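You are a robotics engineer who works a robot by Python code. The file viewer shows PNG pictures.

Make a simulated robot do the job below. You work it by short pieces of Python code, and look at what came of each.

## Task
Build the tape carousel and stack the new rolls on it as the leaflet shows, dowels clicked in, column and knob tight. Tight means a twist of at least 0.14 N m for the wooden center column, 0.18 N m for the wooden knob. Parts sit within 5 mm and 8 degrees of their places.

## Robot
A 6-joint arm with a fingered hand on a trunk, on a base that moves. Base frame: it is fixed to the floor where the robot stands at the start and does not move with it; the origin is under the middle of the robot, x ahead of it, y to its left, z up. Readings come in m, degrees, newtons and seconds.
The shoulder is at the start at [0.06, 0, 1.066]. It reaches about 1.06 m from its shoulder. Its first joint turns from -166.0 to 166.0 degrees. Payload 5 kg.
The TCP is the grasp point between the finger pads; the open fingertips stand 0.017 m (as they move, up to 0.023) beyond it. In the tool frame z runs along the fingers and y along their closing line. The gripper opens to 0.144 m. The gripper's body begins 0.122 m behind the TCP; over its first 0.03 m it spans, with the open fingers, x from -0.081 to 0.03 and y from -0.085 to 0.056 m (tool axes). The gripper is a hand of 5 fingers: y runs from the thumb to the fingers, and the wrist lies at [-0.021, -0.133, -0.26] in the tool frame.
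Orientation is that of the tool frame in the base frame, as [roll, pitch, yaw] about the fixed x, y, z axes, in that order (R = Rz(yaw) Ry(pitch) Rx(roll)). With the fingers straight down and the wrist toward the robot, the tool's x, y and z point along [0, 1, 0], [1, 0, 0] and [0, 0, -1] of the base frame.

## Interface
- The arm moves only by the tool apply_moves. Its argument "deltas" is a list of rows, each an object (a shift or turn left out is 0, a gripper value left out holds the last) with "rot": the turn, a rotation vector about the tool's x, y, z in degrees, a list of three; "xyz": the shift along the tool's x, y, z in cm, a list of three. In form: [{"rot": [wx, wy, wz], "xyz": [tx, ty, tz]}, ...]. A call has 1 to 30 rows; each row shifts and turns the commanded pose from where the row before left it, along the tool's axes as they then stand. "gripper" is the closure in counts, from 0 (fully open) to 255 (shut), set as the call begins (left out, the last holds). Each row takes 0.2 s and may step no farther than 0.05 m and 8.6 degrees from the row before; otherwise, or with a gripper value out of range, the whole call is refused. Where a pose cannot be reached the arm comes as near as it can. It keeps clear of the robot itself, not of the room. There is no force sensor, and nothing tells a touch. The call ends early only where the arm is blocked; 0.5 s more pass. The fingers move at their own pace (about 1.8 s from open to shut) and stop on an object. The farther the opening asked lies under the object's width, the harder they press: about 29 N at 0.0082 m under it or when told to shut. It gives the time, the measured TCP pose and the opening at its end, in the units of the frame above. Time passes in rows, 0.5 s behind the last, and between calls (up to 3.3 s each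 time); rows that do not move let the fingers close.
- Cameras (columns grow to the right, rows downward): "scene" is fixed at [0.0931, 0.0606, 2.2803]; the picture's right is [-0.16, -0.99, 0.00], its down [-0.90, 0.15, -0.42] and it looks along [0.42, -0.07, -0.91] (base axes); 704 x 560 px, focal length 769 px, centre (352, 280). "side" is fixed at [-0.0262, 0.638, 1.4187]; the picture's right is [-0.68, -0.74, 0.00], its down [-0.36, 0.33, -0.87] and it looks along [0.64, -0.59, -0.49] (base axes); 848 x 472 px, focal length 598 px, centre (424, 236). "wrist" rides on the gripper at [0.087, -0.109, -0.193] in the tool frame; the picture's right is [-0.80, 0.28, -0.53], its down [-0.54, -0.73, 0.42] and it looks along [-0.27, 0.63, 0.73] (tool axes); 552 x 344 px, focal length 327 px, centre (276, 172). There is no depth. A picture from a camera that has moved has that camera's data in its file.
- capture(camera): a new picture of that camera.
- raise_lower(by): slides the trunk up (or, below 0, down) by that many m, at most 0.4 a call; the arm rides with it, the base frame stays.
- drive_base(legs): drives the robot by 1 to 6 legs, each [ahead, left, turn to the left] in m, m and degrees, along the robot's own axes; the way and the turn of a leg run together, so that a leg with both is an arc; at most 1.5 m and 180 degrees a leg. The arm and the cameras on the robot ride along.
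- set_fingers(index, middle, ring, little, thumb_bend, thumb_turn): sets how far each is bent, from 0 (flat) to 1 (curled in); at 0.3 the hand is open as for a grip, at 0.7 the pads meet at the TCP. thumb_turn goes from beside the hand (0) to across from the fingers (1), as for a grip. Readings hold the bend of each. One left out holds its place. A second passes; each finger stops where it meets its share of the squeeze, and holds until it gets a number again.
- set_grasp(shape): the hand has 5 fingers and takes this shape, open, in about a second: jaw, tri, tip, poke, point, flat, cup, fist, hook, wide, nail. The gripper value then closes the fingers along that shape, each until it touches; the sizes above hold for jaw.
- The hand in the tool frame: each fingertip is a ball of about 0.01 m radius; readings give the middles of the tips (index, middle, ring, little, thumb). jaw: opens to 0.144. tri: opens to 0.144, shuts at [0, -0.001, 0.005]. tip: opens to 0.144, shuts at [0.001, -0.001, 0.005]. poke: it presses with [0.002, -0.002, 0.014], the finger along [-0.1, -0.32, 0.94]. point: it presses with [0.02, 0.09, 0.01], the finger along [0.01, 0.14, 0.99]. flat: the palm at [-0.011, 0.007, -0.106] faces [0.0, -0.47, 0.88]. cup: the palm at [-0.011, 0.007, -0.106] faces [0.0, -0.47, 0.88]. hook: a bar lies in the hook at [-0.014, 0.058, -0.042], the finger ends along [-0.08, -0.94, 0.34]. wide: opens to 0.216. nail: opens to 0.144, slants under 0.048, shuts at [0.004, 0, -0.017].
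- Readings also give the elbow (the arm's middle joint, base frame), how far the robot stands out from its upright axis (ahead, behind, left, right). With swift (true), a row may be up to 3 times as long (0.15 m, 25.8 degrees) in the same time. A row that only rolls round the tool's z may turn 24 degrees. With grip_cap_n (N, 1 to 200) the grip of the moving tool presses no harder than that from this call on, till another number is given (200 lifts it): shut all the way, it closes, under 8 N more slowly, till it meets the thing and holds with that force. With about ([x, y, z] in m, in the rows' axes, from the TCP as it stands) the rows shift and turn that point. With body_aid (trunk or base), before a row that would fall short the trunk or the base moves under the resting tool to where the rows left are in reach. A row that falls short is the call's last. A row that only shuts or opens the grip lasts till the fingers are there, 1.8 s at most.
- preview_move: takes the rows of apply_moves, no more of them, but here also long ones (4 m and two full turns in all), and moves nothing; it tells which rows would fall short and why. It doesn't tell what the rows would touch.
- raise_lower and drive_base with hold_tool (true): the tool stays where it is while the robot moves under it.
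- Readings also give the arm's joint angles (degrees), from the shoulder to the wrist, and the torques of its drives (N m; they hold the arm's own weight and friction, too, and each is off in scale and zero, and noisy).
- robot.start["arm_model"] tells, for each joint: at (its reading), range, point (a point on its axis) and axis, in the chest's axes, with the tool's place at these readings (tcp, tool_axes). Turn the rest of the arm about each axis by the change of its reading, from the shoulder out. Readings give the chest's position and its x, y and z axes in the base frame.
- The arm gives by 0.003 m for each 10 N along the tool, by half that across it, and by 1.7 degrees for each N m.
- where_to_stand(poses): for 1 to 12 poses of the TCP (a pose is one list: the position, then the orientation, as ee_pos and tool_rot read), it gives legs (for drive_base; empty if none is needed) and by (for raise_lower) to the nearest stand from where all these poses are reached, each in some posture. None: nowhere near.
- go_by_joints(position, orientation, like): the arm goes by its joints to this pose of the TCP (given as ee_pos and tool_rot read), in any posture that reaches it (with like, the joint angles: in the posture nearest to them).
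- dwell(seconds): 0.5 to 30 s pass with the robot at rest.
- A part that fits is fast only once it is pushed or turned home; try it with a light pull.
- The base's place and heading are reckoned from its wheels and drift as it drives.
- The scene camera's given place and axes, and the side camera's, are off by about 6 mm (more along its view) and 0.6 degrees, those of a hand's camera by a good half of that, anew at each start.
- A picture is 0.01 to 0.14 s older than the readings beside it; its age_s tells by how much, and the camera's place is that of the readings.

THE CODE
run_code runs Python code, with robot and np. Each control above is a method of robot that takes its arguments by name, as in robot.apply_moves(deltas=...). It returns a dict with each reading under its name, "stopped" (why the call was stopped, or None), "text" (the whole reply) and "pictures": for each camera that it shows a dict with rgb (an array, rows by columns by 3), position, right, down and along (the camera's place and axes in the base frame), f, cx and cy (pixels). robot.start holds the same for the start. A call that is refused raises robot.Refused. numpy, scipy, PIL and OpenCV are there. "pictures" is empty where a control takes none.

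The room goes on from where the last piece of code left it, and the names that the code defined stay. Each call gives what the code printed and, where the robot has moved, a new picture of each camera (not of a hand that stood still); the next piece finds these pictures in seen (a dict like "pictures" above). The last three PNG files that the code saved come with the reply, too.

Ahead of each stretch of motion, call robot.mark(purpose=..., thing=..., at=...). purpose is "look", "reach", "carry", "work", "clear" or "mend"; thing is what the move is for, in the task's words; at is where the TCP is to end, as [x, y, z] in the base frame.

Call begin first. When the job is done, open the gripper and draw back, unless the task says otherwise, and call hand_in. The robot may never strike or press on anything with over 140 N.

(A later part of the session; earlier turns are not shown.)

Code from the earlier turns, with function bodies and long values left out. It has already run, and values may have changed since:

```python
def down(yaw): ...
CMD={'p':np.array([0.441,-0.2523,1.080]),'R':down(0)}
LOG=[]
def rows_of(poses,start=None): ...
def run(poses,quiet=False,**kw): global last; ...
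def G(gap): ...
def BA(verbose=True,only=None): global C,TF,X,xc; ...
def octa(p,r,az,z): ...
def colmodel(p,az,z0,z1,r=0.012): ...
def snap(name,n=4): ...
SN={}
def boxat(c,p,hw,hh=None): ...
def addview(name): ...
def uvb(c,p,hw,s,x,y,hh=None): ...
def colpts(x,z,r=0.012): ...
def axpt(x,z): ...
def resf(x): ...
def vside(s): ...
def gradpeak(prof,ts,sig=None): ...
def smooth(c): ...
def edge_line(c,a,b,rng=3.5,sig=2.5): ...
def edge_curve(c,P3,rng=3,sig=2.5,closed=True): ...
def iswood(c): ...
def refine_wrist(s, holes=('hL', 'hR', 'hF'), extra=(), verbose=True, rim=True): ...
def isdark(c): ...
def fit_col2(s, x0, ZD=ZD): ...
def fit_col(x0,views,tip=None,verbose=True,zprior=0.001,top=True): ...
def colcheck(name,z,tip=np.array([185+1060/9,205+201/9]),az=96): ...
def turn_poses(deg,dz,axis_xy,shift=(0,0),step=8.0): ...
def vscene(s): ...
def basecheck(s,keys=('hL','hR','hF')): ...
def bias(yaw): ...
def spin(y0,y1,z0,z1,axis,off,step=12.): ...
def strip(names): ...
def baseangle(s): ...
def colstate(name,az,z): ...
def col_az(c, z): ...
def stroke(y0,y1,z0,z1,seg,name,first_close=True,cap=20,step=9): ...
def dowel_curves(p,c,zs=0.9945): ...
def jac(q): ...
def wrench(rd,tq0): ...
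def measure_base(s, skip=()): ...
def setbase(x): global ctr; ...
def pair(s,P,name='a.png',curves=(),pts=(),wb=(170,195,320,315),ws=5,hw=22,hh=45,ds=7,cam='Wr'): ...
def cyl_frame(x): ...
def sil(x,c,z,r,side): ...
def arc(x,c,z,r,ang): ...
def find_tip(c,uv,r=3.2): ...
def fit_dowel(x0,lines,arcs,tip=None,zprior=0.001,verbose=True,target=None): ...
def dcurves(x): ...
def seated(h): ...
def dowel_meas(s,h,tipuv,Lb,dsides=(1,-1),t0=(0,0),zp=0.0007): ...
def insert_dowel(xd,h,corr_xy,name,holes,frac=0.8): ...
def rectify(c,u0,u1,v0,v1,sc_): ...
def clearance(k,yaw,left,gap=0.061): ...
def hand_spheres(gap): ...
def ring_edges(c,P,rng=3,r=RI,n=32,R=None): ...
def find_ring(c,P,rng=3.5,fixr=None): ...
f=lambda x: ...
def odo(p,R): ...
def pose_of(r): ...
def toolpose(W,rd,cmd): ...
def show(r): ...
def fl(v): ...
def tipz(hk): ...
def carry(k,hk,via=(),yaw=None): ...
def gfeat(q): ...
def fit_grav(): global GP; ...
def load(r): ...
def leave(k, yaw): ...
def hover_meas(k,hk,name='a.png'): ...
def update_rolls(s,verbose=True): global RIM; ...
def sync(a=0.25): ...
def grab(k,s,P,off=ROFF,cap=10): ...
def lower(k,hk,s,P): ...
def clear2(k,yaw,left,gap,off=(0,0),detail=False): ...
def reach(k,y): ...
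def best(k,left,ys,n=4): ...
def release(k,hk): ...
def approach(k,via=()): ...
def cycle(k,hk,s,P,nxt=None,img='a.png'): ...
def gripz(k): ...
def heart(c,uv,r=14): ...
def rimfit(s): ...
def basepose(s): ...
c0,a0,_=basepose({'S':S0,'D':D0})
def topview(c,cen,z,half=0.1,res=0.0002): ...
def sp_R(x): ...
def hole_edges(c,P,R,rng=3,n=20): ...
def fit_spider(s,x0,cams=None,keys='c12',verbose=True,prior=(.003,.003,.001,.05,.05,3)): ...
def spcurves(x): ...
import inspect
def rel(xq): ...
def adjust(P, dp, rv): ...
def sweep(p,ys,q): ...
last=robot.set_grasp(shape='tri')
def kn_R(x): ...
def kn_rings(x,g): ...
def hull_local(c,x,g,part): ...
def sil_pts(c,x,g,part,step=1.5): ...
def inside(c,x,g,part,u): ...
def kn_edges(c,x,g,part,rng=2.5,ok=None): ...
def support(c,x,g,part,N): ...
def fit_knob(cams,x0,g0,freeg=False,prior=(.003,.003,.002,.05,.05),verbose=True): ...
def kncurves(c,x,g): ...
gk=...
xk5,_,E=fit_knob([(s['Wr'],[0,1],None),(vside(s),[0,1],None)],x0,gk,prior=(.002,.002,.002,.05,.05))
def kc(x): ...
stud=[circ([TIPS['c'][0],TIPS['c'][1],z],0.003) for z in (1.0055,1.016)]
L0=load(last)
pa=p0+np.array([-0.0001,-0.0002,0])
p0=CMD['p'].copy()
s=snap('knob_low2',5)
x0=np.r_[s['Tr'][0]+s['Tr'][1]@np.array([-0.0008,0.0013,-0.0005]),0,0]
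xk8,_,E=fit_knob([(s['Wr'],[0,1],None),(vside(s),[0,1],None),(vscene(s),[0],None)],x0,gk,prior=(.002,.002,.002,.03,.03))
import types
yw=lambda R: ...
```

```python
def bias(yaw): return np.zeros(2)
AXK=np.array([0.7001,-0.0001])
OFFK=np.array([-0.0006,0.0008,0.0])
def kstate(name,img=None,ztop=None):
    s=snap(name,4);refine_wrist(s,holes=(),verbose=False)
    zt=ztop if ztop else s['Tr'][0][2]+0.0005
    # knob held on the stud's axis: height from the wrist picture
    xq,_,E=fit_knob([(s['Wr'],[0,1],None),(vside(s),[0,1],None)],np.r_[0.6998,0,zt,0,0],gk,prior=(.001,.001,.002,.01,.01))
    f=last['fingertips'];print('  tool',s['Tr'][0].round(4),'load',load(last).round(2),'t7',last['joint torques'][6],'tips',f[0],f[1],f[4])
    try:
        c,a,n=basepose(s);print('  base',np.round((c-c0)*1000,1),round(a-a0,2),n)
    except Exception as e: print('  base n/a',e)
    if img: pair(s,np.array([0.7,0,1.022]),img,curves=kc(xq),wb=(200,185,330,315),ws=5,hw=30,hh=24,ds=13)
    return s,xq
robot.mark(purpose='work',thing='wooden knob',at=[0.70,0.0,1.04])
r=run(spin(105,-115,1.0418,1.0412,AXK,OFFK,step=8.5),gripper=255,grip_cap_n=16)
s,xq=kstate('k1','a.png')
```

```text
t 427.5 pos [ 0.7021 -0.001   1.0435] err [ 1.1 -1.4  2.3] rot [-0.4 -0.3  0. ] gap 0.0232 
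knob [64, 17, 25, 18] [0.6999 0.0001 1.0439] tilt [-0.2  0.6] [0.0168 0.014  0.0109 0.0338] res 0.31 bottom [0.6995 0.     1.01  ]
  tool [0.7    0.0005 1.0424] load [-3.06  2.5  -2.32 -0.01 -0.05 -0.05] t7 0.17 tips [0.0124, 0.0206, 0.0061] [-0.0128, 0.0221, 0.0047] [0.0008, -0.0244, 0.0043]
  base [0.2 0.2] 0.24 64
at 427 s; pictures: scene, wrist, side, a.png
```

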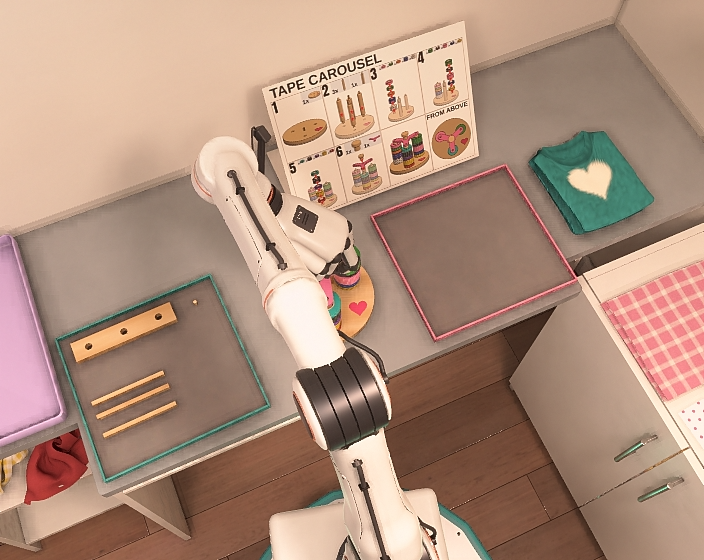

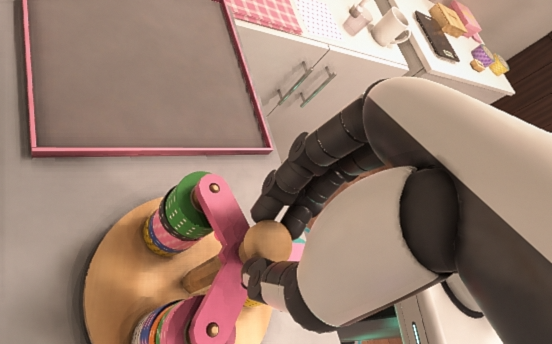

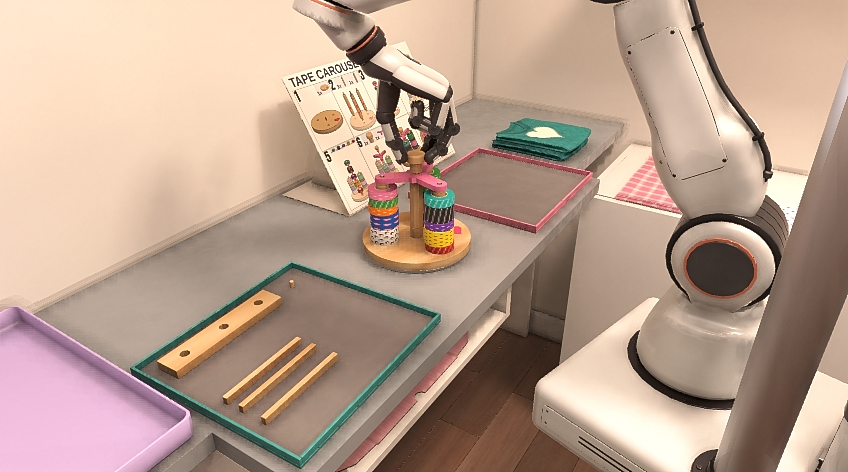

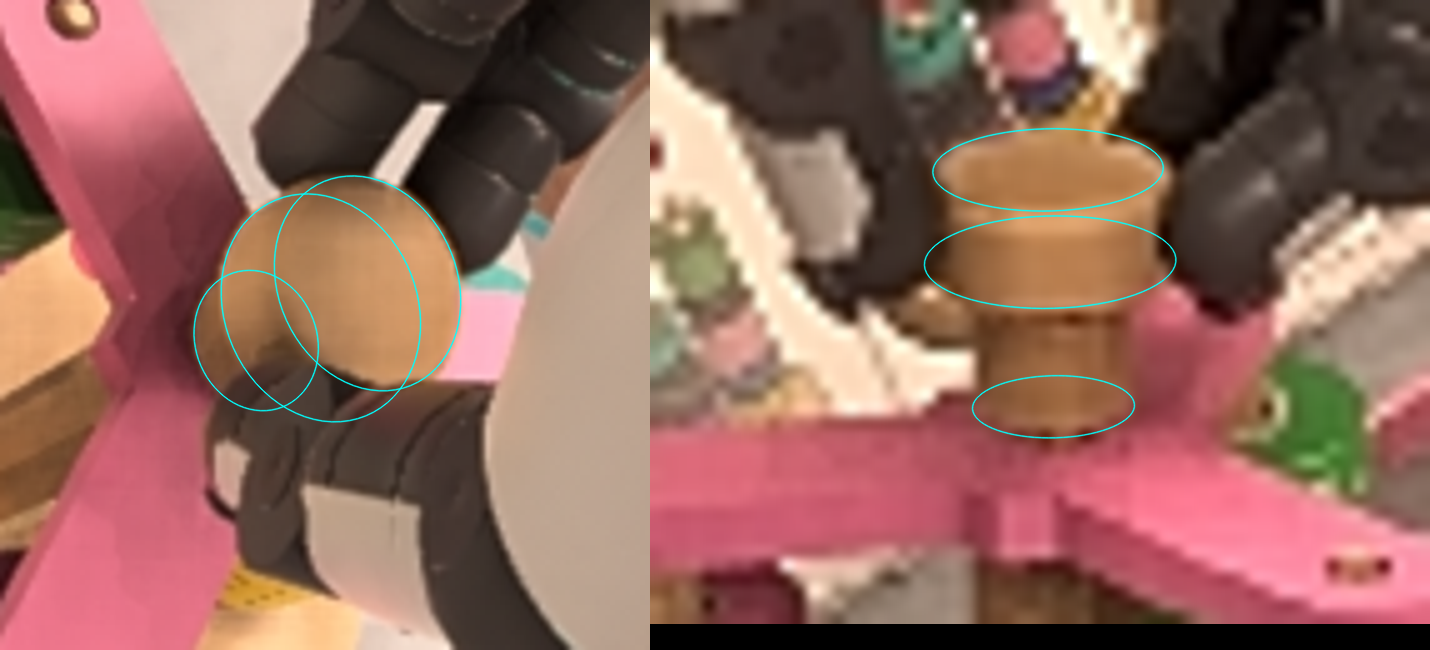

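```python
def bias(yaw): return np.array([np.interp(yaw,[-115,110],[.0007,.0001]),np.interp(yaw,[-115,110],[-.0007,-.0004])])
def yawof(R): return np.degrees(np.arctan2(R[1,1],R[0,1]))
def windback(y1,z):
    y0=yawof(CMD['R']);p=CMD['p'].copy()
    ya=y0+6;yb=y1-6;n=int(np.ceil((yb-ya)/15))
    pe=np.r_[AXK+bias(y1),z]-down(y1)@OFFK;pm=0.5*(p+pe)
    ps=[(p,CMD['R']),(pm,down(ya))]+[(pm,down(ya+(yb-ya)*(i+1)/n)) for i in range(n)]+[(pe,down(y1))]
    return run(ps,gripper=G(0.05),quiet=True)
def kstroke(y0,y1,z0,z1,close=True,cap=16,step=9):
    ps=([(CMD['p'],CMD['R'])] if close else [])+spin(y0,y1,z0,z1,AXK,OFFK,step=step)
    return run(ps,gripper=255,grip_cap_n=cap)
r=windback(110,1.0412);show(r);print(last['joint angles'])
r=kstroke(110,-115,1.0412,1.0398)
s,xq=kstate('k2','a.png')
```

```text
t 433.0 pos [ 0.701  -0.0013  1.0404] err [ 1.1  0.1 -0.8] rot [-0.1 -0.1  0.1] gap 0.0504 
[8.8, 24.5, 0.0, 80.6, -6.3, 115.2, -160.4]
t 439.8 pos [ 0.7018 -0.0008  1.0393] err [ 0.1 -0.5 -0.5] rot [-0.3 -0.2  0. ] gap 0.0253 
knob [73, 17, 28, 19] [ 0.7004 -0.0006  1.0425] tilt [0.2 0.3] [0.0168 0.014  0.0109 0.0338] res 0.24 bottom [ 0.7002 -0.0004  1.0087]
  tool [ 0.701  -0.0001  1.0396] load [-4.93  1.24 -0.24  0.03  0.01 -0.07] t7 0.13 tips [0.0119, 0.021, 0.0046] [-0.0125, 0.0217, 0.0047] [0.0019, -0.0241, 0.0047]
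  base [0.2 0.1] 0.24 64
at 440 s; pictures: scene, wrist, side, a.png
```

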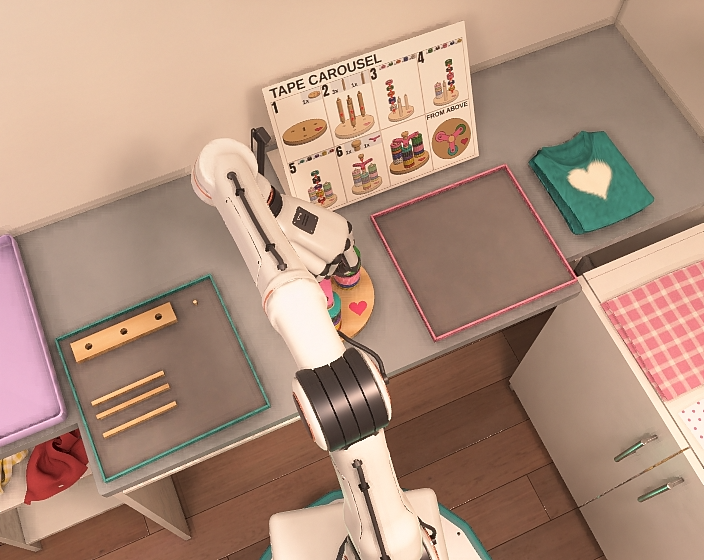

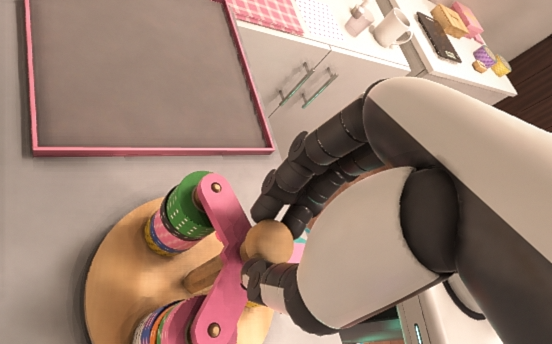

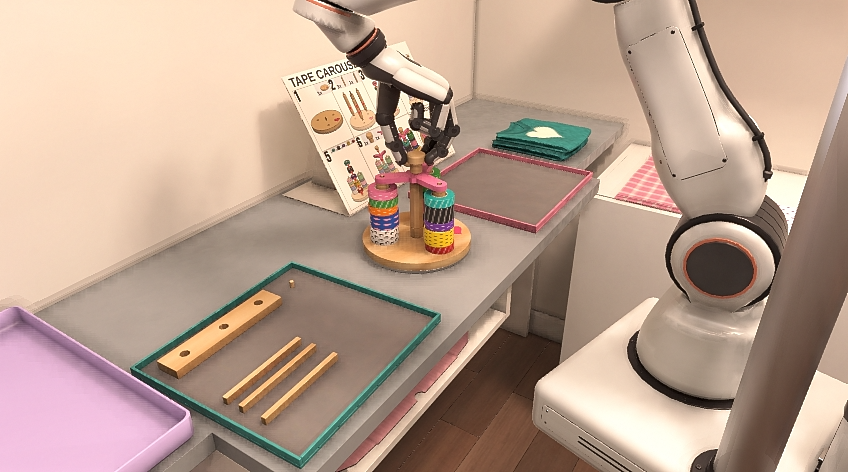

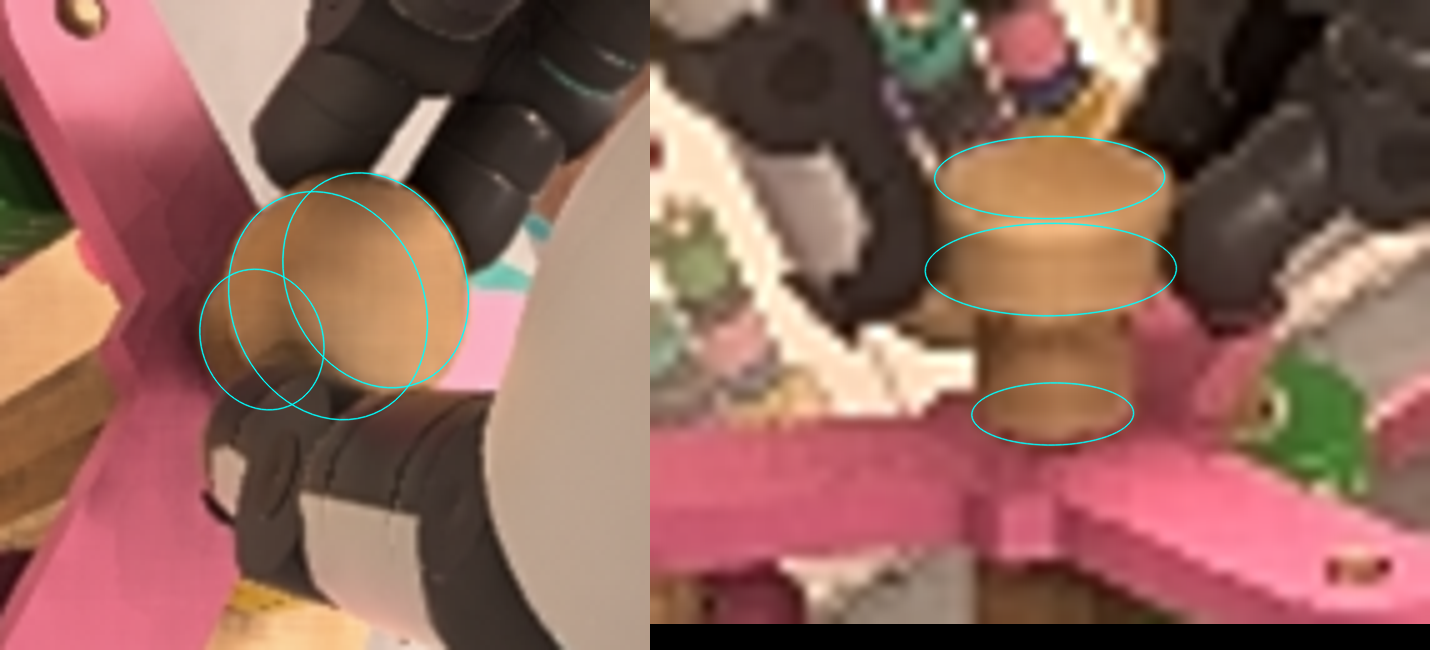

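```python
def bias(yaw): return np.array([np.interp(yaw,[-115,110],[.0015,.0008]),np.interp(yaw,[-115,110],[-.0007,-.0004])])
r=windback(110,1.0410);show(r)
r=kstroke(110,-115,1.0408,1.0394)
s,xq=kstate('k3','a.png')
```

```text
t 445.3 pos [ 0.7003 -0.0003  1.041 ] err [-0.3  1.1  0. ] rot [-0.2 -0.4  0. ] gap 0.0497 
t 451.9 pos [0.7005 0.0001 1.0393] err [-2.   0.4 -0.1] rot [ 0.  -0.2  0.2] gap 0.0253 
knob [75, 19, 27, 19] [ 0.7005 -0.0006  1.0418] tilt [0.4 0.3] [0.0168 0.014  0.0109 0.0338] res 0.24 bottom [ 0.7003 -0.0004  1.0079]
  tool [ 0.7008 -0.0001  1.039 ] load [ 0.31  1.38 -1.78 -0.02 -0.   -0.07] t7 0.33 tips [0.0118, 0.021, 0.0049] [-0.0124, 0.0214, 0.0052] [0.0007, -0.0244, 0.0037]
  base [0.2 0.1] 0.21 66
at 452 s; pictures: scene, wrist, side, a.png
```

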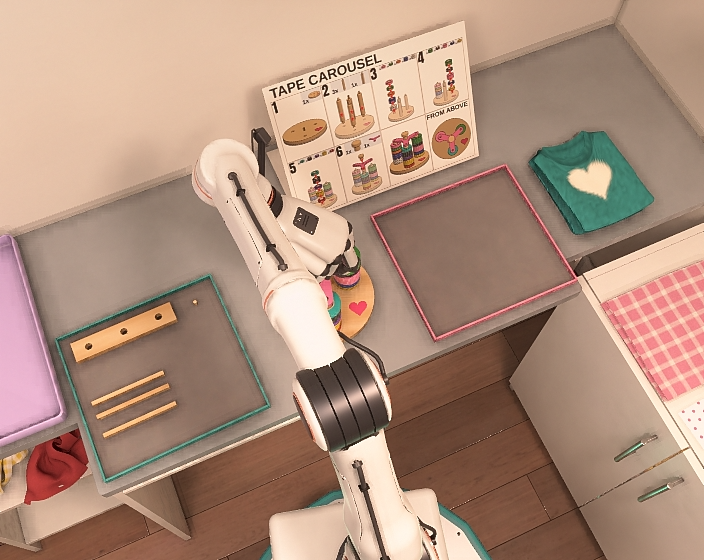

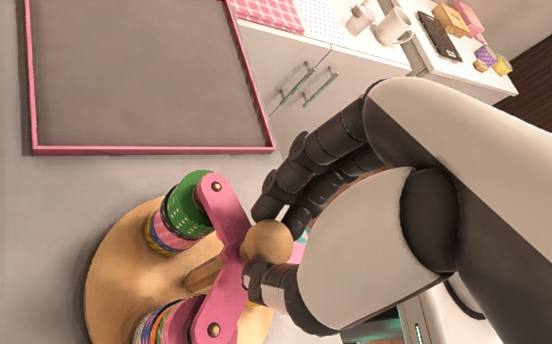

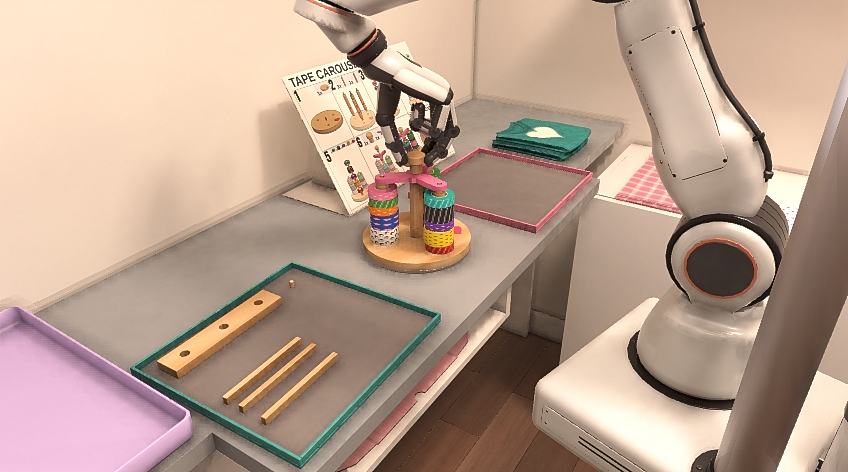

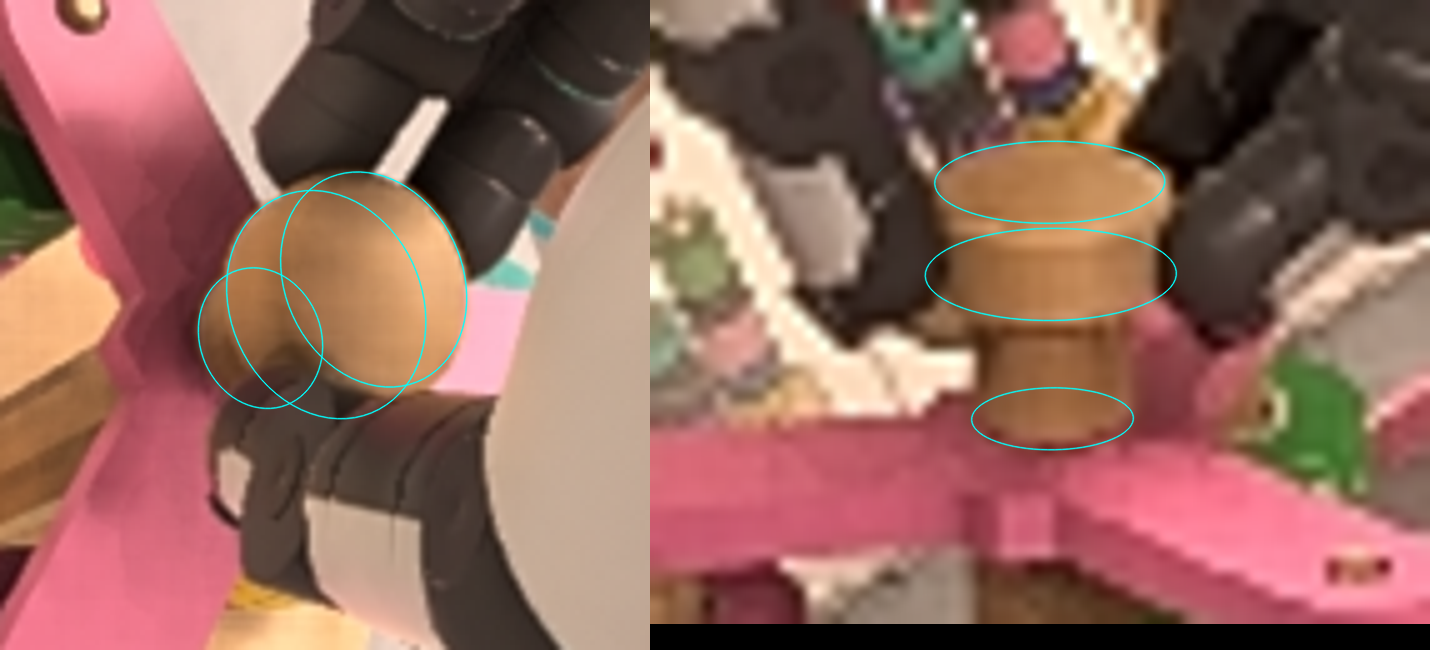

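```python
r=windback(110,1.0402);show(r)
r=kstroke(110,-115,1.0400,1.0387)
s,xq=kstate('k4','a.png')
```

```text
t 457.4 pos [ 0.7003 -0.0001  1.0386] err [-0.3  1.3 -1.6] rot [-0.1 -0.1  0.2] gap 0.0523 
t 464.2 pos [ 0.702  -0.0002  1.0368] err [-0.5  0.1 -1.9] rot [-0.3 -0.2  0. ] gap 0.0272 
knob [75, 20, 23, 19] [ 0.7005 -0.0003  1.0409] tilt [-0.2  0.6] [0.0168 0.014  0.0109 0.0338] res 0.28 bottom [ 0.7002 -0.0004  1.0071]
  tool [ 0.7014 -0.0003  1.0372] load [-3.53  2.16 -2.35  0.05  0.01 -0.04] t7 0.09 tips [0.0125, 0.0205, 0.0047] [-0.0125, 0.0227, 0.0047] [-0.0006, -0.0258, 0.0031]
  base [-0.4  0.4] 0.53 65
at 464 s; pictures: scene, wrist, side, a.png
```

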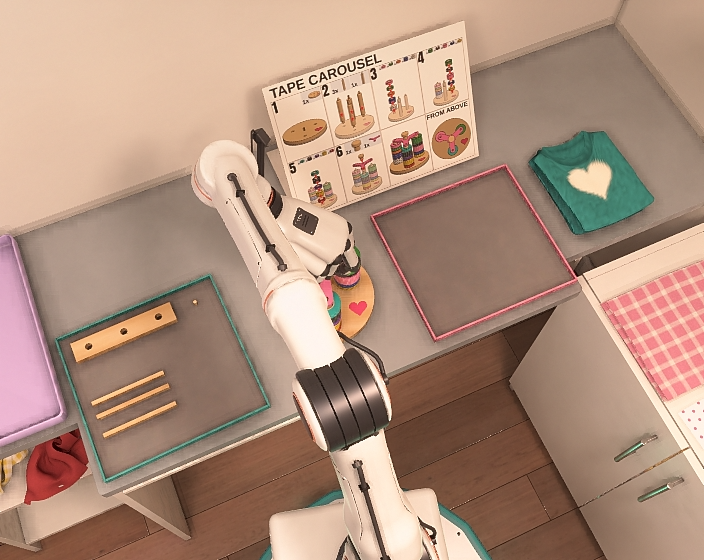

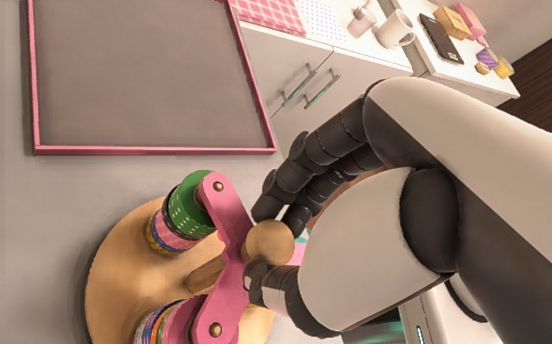

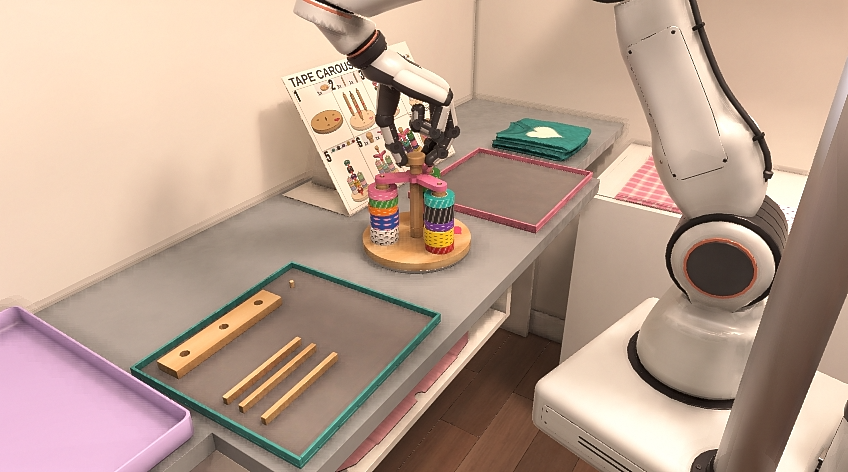

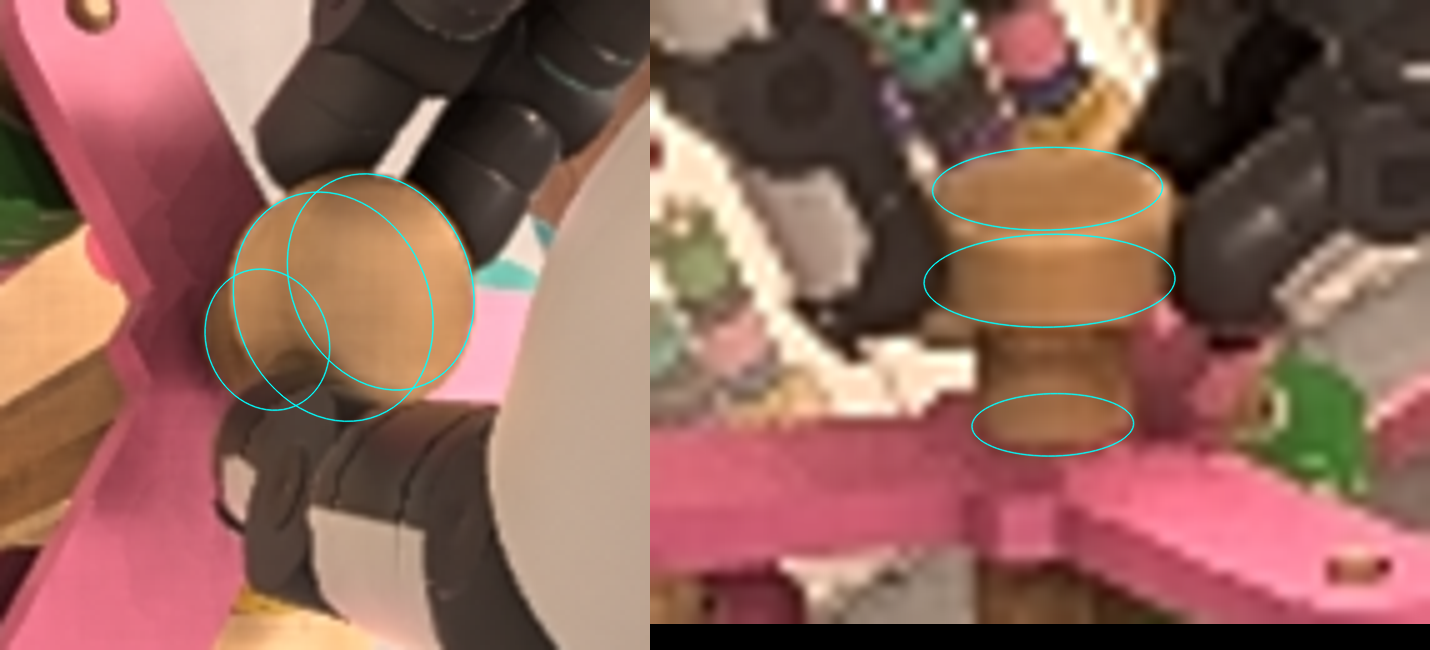

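```python
def segstroke(ys,z0,z1,name,cap=13,first_close=True):
    zs=np.linspace(z0,z1,len(ys))
    for i in range(len(ys)-1):
        r=kstroke(ys[i],ys[i+1],zs[i],zs[i+1],close=(i==0 and first_close),cap=cap)
        s,xq=kstate(f'{name}_{i}','a.png')
        L=load(last);f=last['fingertips'];tw=f[4][0]-0.5*(f[0][0]+f[1][0])
        print('  yaw',ys[i+1],'Mz',L[5].round(2),'finger shear',round(tw*1000,1))
        if L[5]<-0.16 or tw<-0.0025 or last['stopped']: return ys[i+1]
    return None
r=windback(110,1.0397);show(r)
stop=segstroke([110,0,-115],1.0395,1.0383,'k5')
print(stop)
```

```text
t 469.6 pos [ 0.6985 -0.0011  1.0373] err [-2.1  0.3 -2.4] rot [ 0.1 -0.3  0. ] gap 0.05 
t 473.9 pos [0.6998 0.0015 1.0361] err [-0.6  1.5 -2.8] rot [ 0.3 -0.1  0. ] gap 0.026 
knob [70, 15, 22, 15] [ 0.7005 -0.0002  1.0397] tilt [-1.6 -1. ] [0.0168 0.014  0.0109 0.0338] res 0.25 bottom [ 0.7011 -0.0011  1.0059]
  tool [0.6997 0.0015 1.0357] load [-1.84 -1.55  1.12 -0.01  0.05 -0.08] t7 0.29 tips [0.0121, 0.0197, 0.0053] [-0.0133, 0.0216, 0.0061] [0.0013, -0.0236, 0.0041]
  base [ 0.5 -0.3] 1.51 67
  yaw 0 Mz -0.08 finger shear 1.9
t 477.1 pos [ 0.7018 -0.0016  1.0372] err [-0.7 -1.3 -1.1] rot [-0.2 -0.5  0.3] gap 0.0249 
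knob [75, 18, 28, 19] [ 0.6999 -0.0007  1.0403] tilt [0.6 0.3] [0.0168 0.014  0.0109 0.0338] res 0.27 bottom [ 0.6998 -0.0004  1.0064]
  tool [ 0.701  -0.0005  1.0363] load [-6.84  1.17  2.51 -0.    0.02 -0.08] t7 0.1 tips [0.0121, 0.0197, 0.0053] [-0.0133, 0.0216, 0.0061] [-0.0003, -0.0251, 0.0037]
  base [-0.3  0.2] 0.5 66
  yaw -115 Mz -0.08 finger shear 0.3
None
at 477 s; pictures: scene, wrist, side, a.png
```

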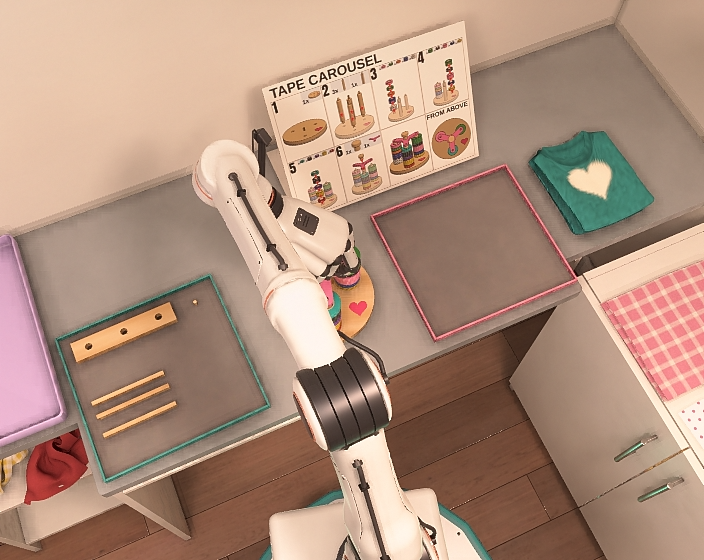

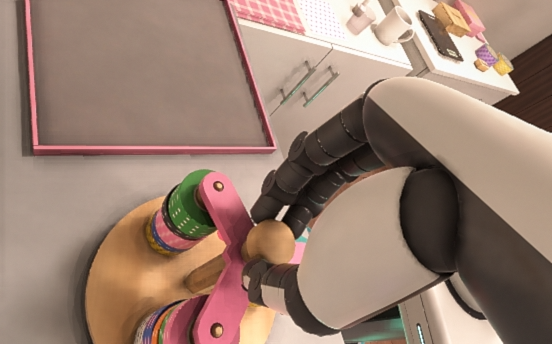

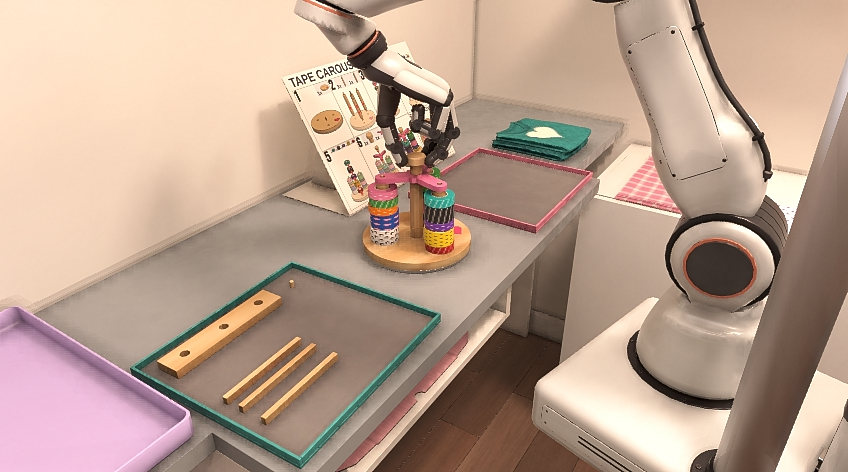

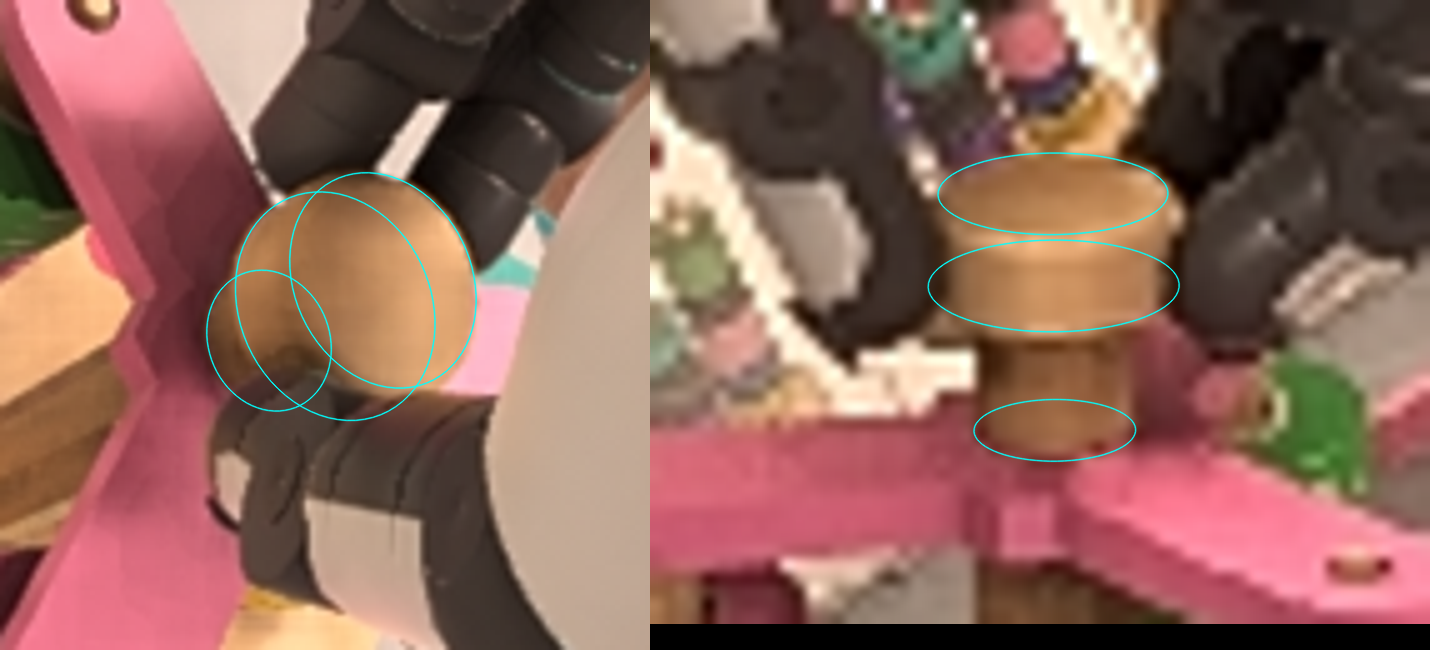

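```python
def recentre(name,ztop):
    s=snap(name,4);refine_wrist(s,holes=(),verbose=False)
    xq,_,E=fit_knob([(s['Wr'],[0,1],None)],np.r_[0.7,-0.0003,ztop,0,0],gk,prior=(.003,.003,.0003,.003,.003))
    kt=s['Tr'][1].T@(xq[:3]-s['Tr'][0]);d=CMD['R']@(kt-np.array([-0.0005,0.0008,-0.0022]))
    print('  knob in tool',(kt*1000).round(1),'shift',(d*1000).round(1),'tool',s['Tr'][0].round(4),'cmd',CMD['p'].round(4));return d
sync()
r=windback(110,1.0385);show(r)
d=recentre('k6_pre',1.0403)
```

```text
t 482.5 pos [ 0.6988 -0.0007  1.0388] err [-1.8  0.7  0.3] rot [ 0.3 -0.2 -0.1] gap 0.0508 
knob [82, 26] [ 0.7    -0.0011  1.0413] tilt [ 0.5 -0.2] [0.0168 0.014  0.0109 0.0338] res 0.21 bottom [ 0.7002 -0.0008  1.0075]
  knob in tool [-1.1 -0.9 -3.5] shift [ 1.2 -1.3  1.3] tool [ 0.6987 -0.0007  1.0378] cmd [ 0.7006 -0.0015  1.0385]
at 483 s; pictures: scene, wrist, side
```

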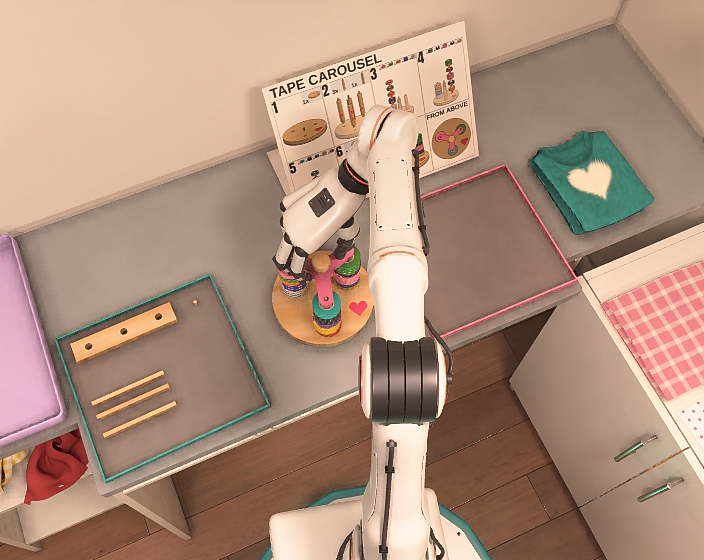

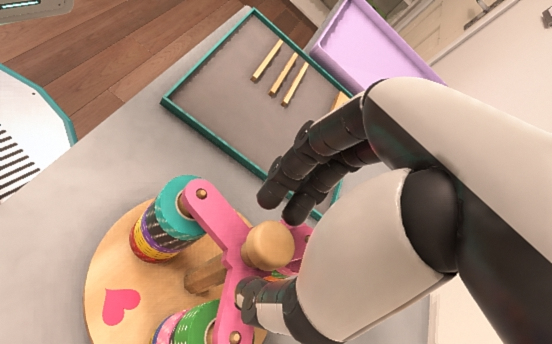

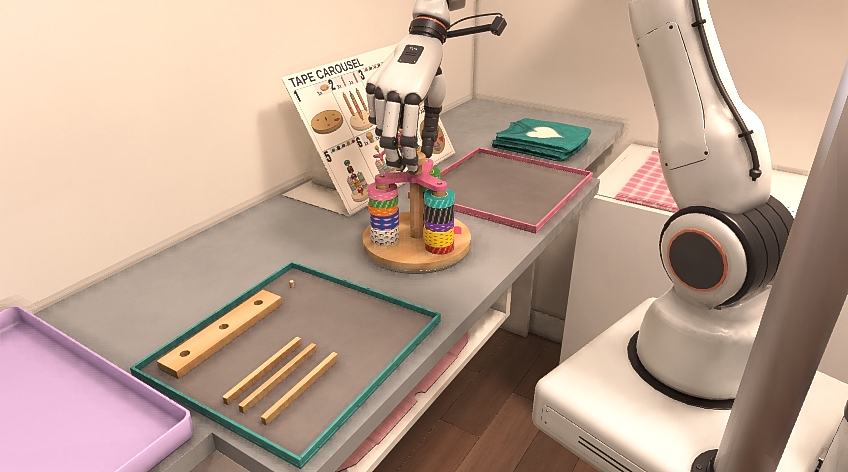

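```python
def shiftgrip(d):
    # the reckoned aim was off by d: go there in the closing row and keep the reckoning
    p=CMD['p'].copy();CMD['p']=p-d;return p
def segstroke2(ys,z0,z1,name,d,cap=13):
    zs=np.linspace(z0,z1,len(ys));p=shiftgrip(d)
    for i in range(len(ys)-1):
        ps=([(p,CMD['R']),(p,CMD['R'])] if i==0 else [])+spin(ys[i],ys[i+1],zs[i],zs[i+1],AXK,OFFK,step=9)
        r=run(ps,gripper=255,grip_cap_n=cap)
        s,xq=kstate(f'{name}_{i}','a.png')
        L=load(last);f=last['fingertips'];tw=f[4][0]-0.5*(f[0][0]+f[1][0])
        print('  yaw',ys[i+1],'Mz',L[5].round(2),'finger shear',round(tw*1000,1))
        if L[5]<-0.16 or tw<-0.0025 or last['stopped']: return ys[i+1]
    return None
stop=segstroke2([110,35,-40,-115],1.0383,1.0372,'k6',np.array([0.0013,-0.0007,0.0005]))
print(stop)
```

```text
t 485.4 pos [0.6989 0.0019 1.0362] err [-1.2  2.4 -1.7] rot [ 0.2  0.2 -0.1] gap 0.0226 
knob [69, 17, 25, 19] [0.6981 0.0002 1.0413] tilt [-0.5 -2.9] [0.0168 0.014  0.0109 0.0338] res 0.22 bottom [ 0.6999 -0.0001  1.0075]
  tool [0.699  0.0017 1.0364] load [-0.7  -2.21  0.89 -0.03  0.01 -0.04] t7 0.26 tips [0.0125, 0.0201, 0.0066] [-0.0124, 0.0221, 0.006] [-0.0001, -0.0254, 0.0034]
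  base [0.2 0.3] 0.2 73
  yaw 35 Mz -0.04 finger shear -0.2
t 487.8 pos [0.7018 0.0014 1.0371] err [ 0.7  1.1 -0.5] rot [ 0.4 -0.2 -0.1] gap 0.0223 
knob [66, 16, 15, 16] [ 0.701  -0.0004  1.0384] tilt [-0.5  0.5] [0.0168 0.014  0.0109 0.0338] res 0.36 bottom [ 0.7007 -0.0007  1.0046]
  tool [0.7014 0.002  1.0365] load [-4.4  -0.15  1.92 -0.01  0.04 -0.08] t7 0.18 tips [0.0125, 0.0201, 0.0066] [-0.0128, 0.0216, 0.007] [-0.0014, -0.0254, 0.0042]
  base [ 0.5 -0.2] -0.21 64
  yaw -40 Mz -0.08 finger shear -1.2
t 490.3 pos [ 0.7023 -0.0004  1.0369] err [-0.2 -0.1 -0.3] rot [-0.  -0.3  0. ] gap 0.0221 
knob [73, 20, 26, 17] [ 0.7    -0.0007  1.0396] tilt [0.3 0.4] [0.0168 0.014  0.0109 0.0338] res 0.23 bottom [ 0.6997 -0.0005  1.0058]
  tool [ 0.7015 -0.0007  1.0367] load [-3.04  3.44  3.79  0.   -0.01 -0.05] t7 0.18 tips [0.0125, 0.0201, 0.0058] [-0.0118, 0.0222, 0.0056] [0.0003, -0.0246, 0.0036]
  base [-0.1  0.1] 0.26 64
  yaw -115 Mz -0.05 finger shear -0.1
None
at 490 s; pictures: scene, wrist, side, a.png
```

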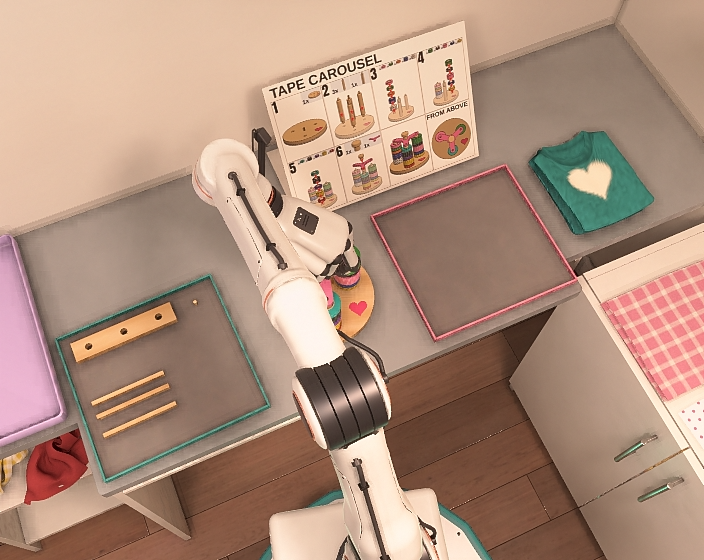

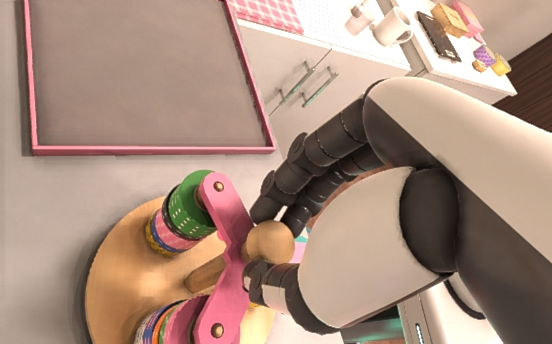

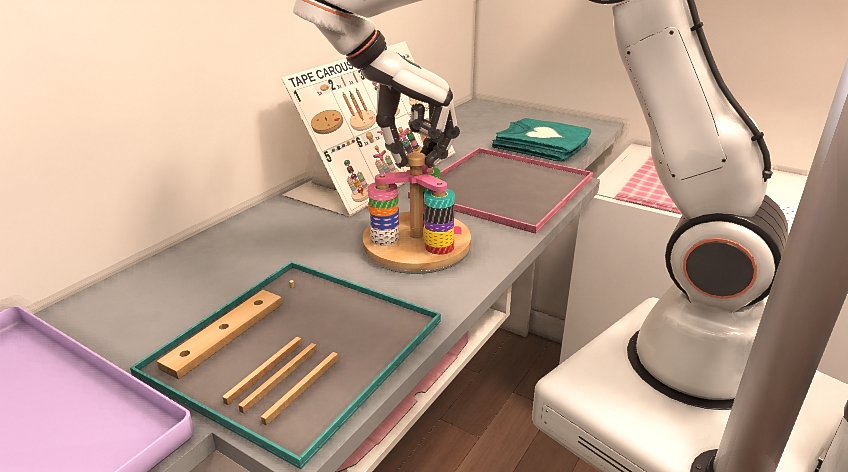

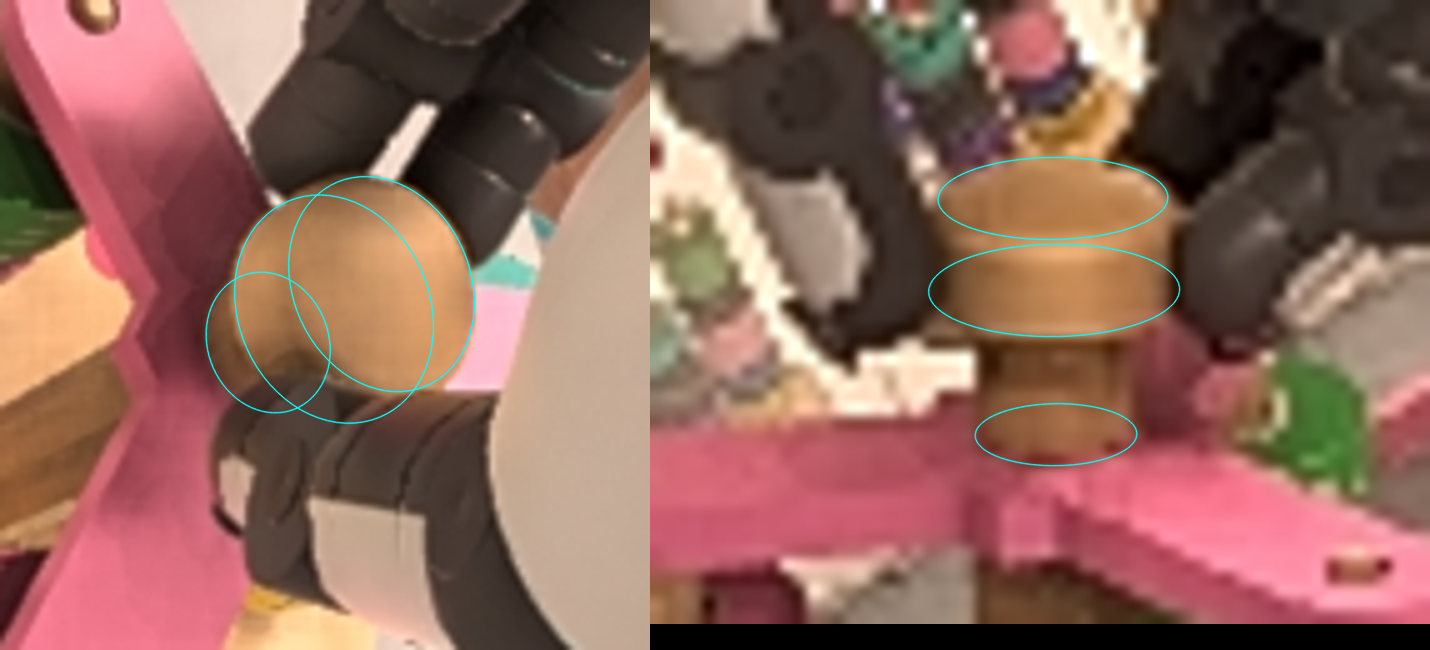

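```python
r=windback(110,1.0382);show(r)
d=recentre('k7_pre',1.0396)
s=SN['k7_pre'];Lfree=load(last);print(Lfree.round(2),last['joint torques'])
```

```text
t 495.7 pos [ 0.7007 -0.0002  1.0382] err [0.1 1.2 0. ] rot [ 0.  -0.1  0.3] gap 0.0501 
knob [81, 26] [ 0.7004 -0.001   1.0405] tilt [0.7 0.1] [0.0168 0.014  0.0109 0.0338] res 0.19 bottom [ 0.7004 -0.0006  1.0067]
  knob in tool [-0.9 -0.9 -2.2] shift [ 1.  -1.5  0. ] tool [ 0.6993 -0.0004  1.0383] cmd [ 0.7006 -0.0015  1.0382]
[-0.33  0.24 -0.56 -0.03 -0.01  0.02] [1.36, -24.09, 1.3, -14.06, 2.1, 1.9, 0.34]
at 496 s; pictures: scene, wrist, side
```

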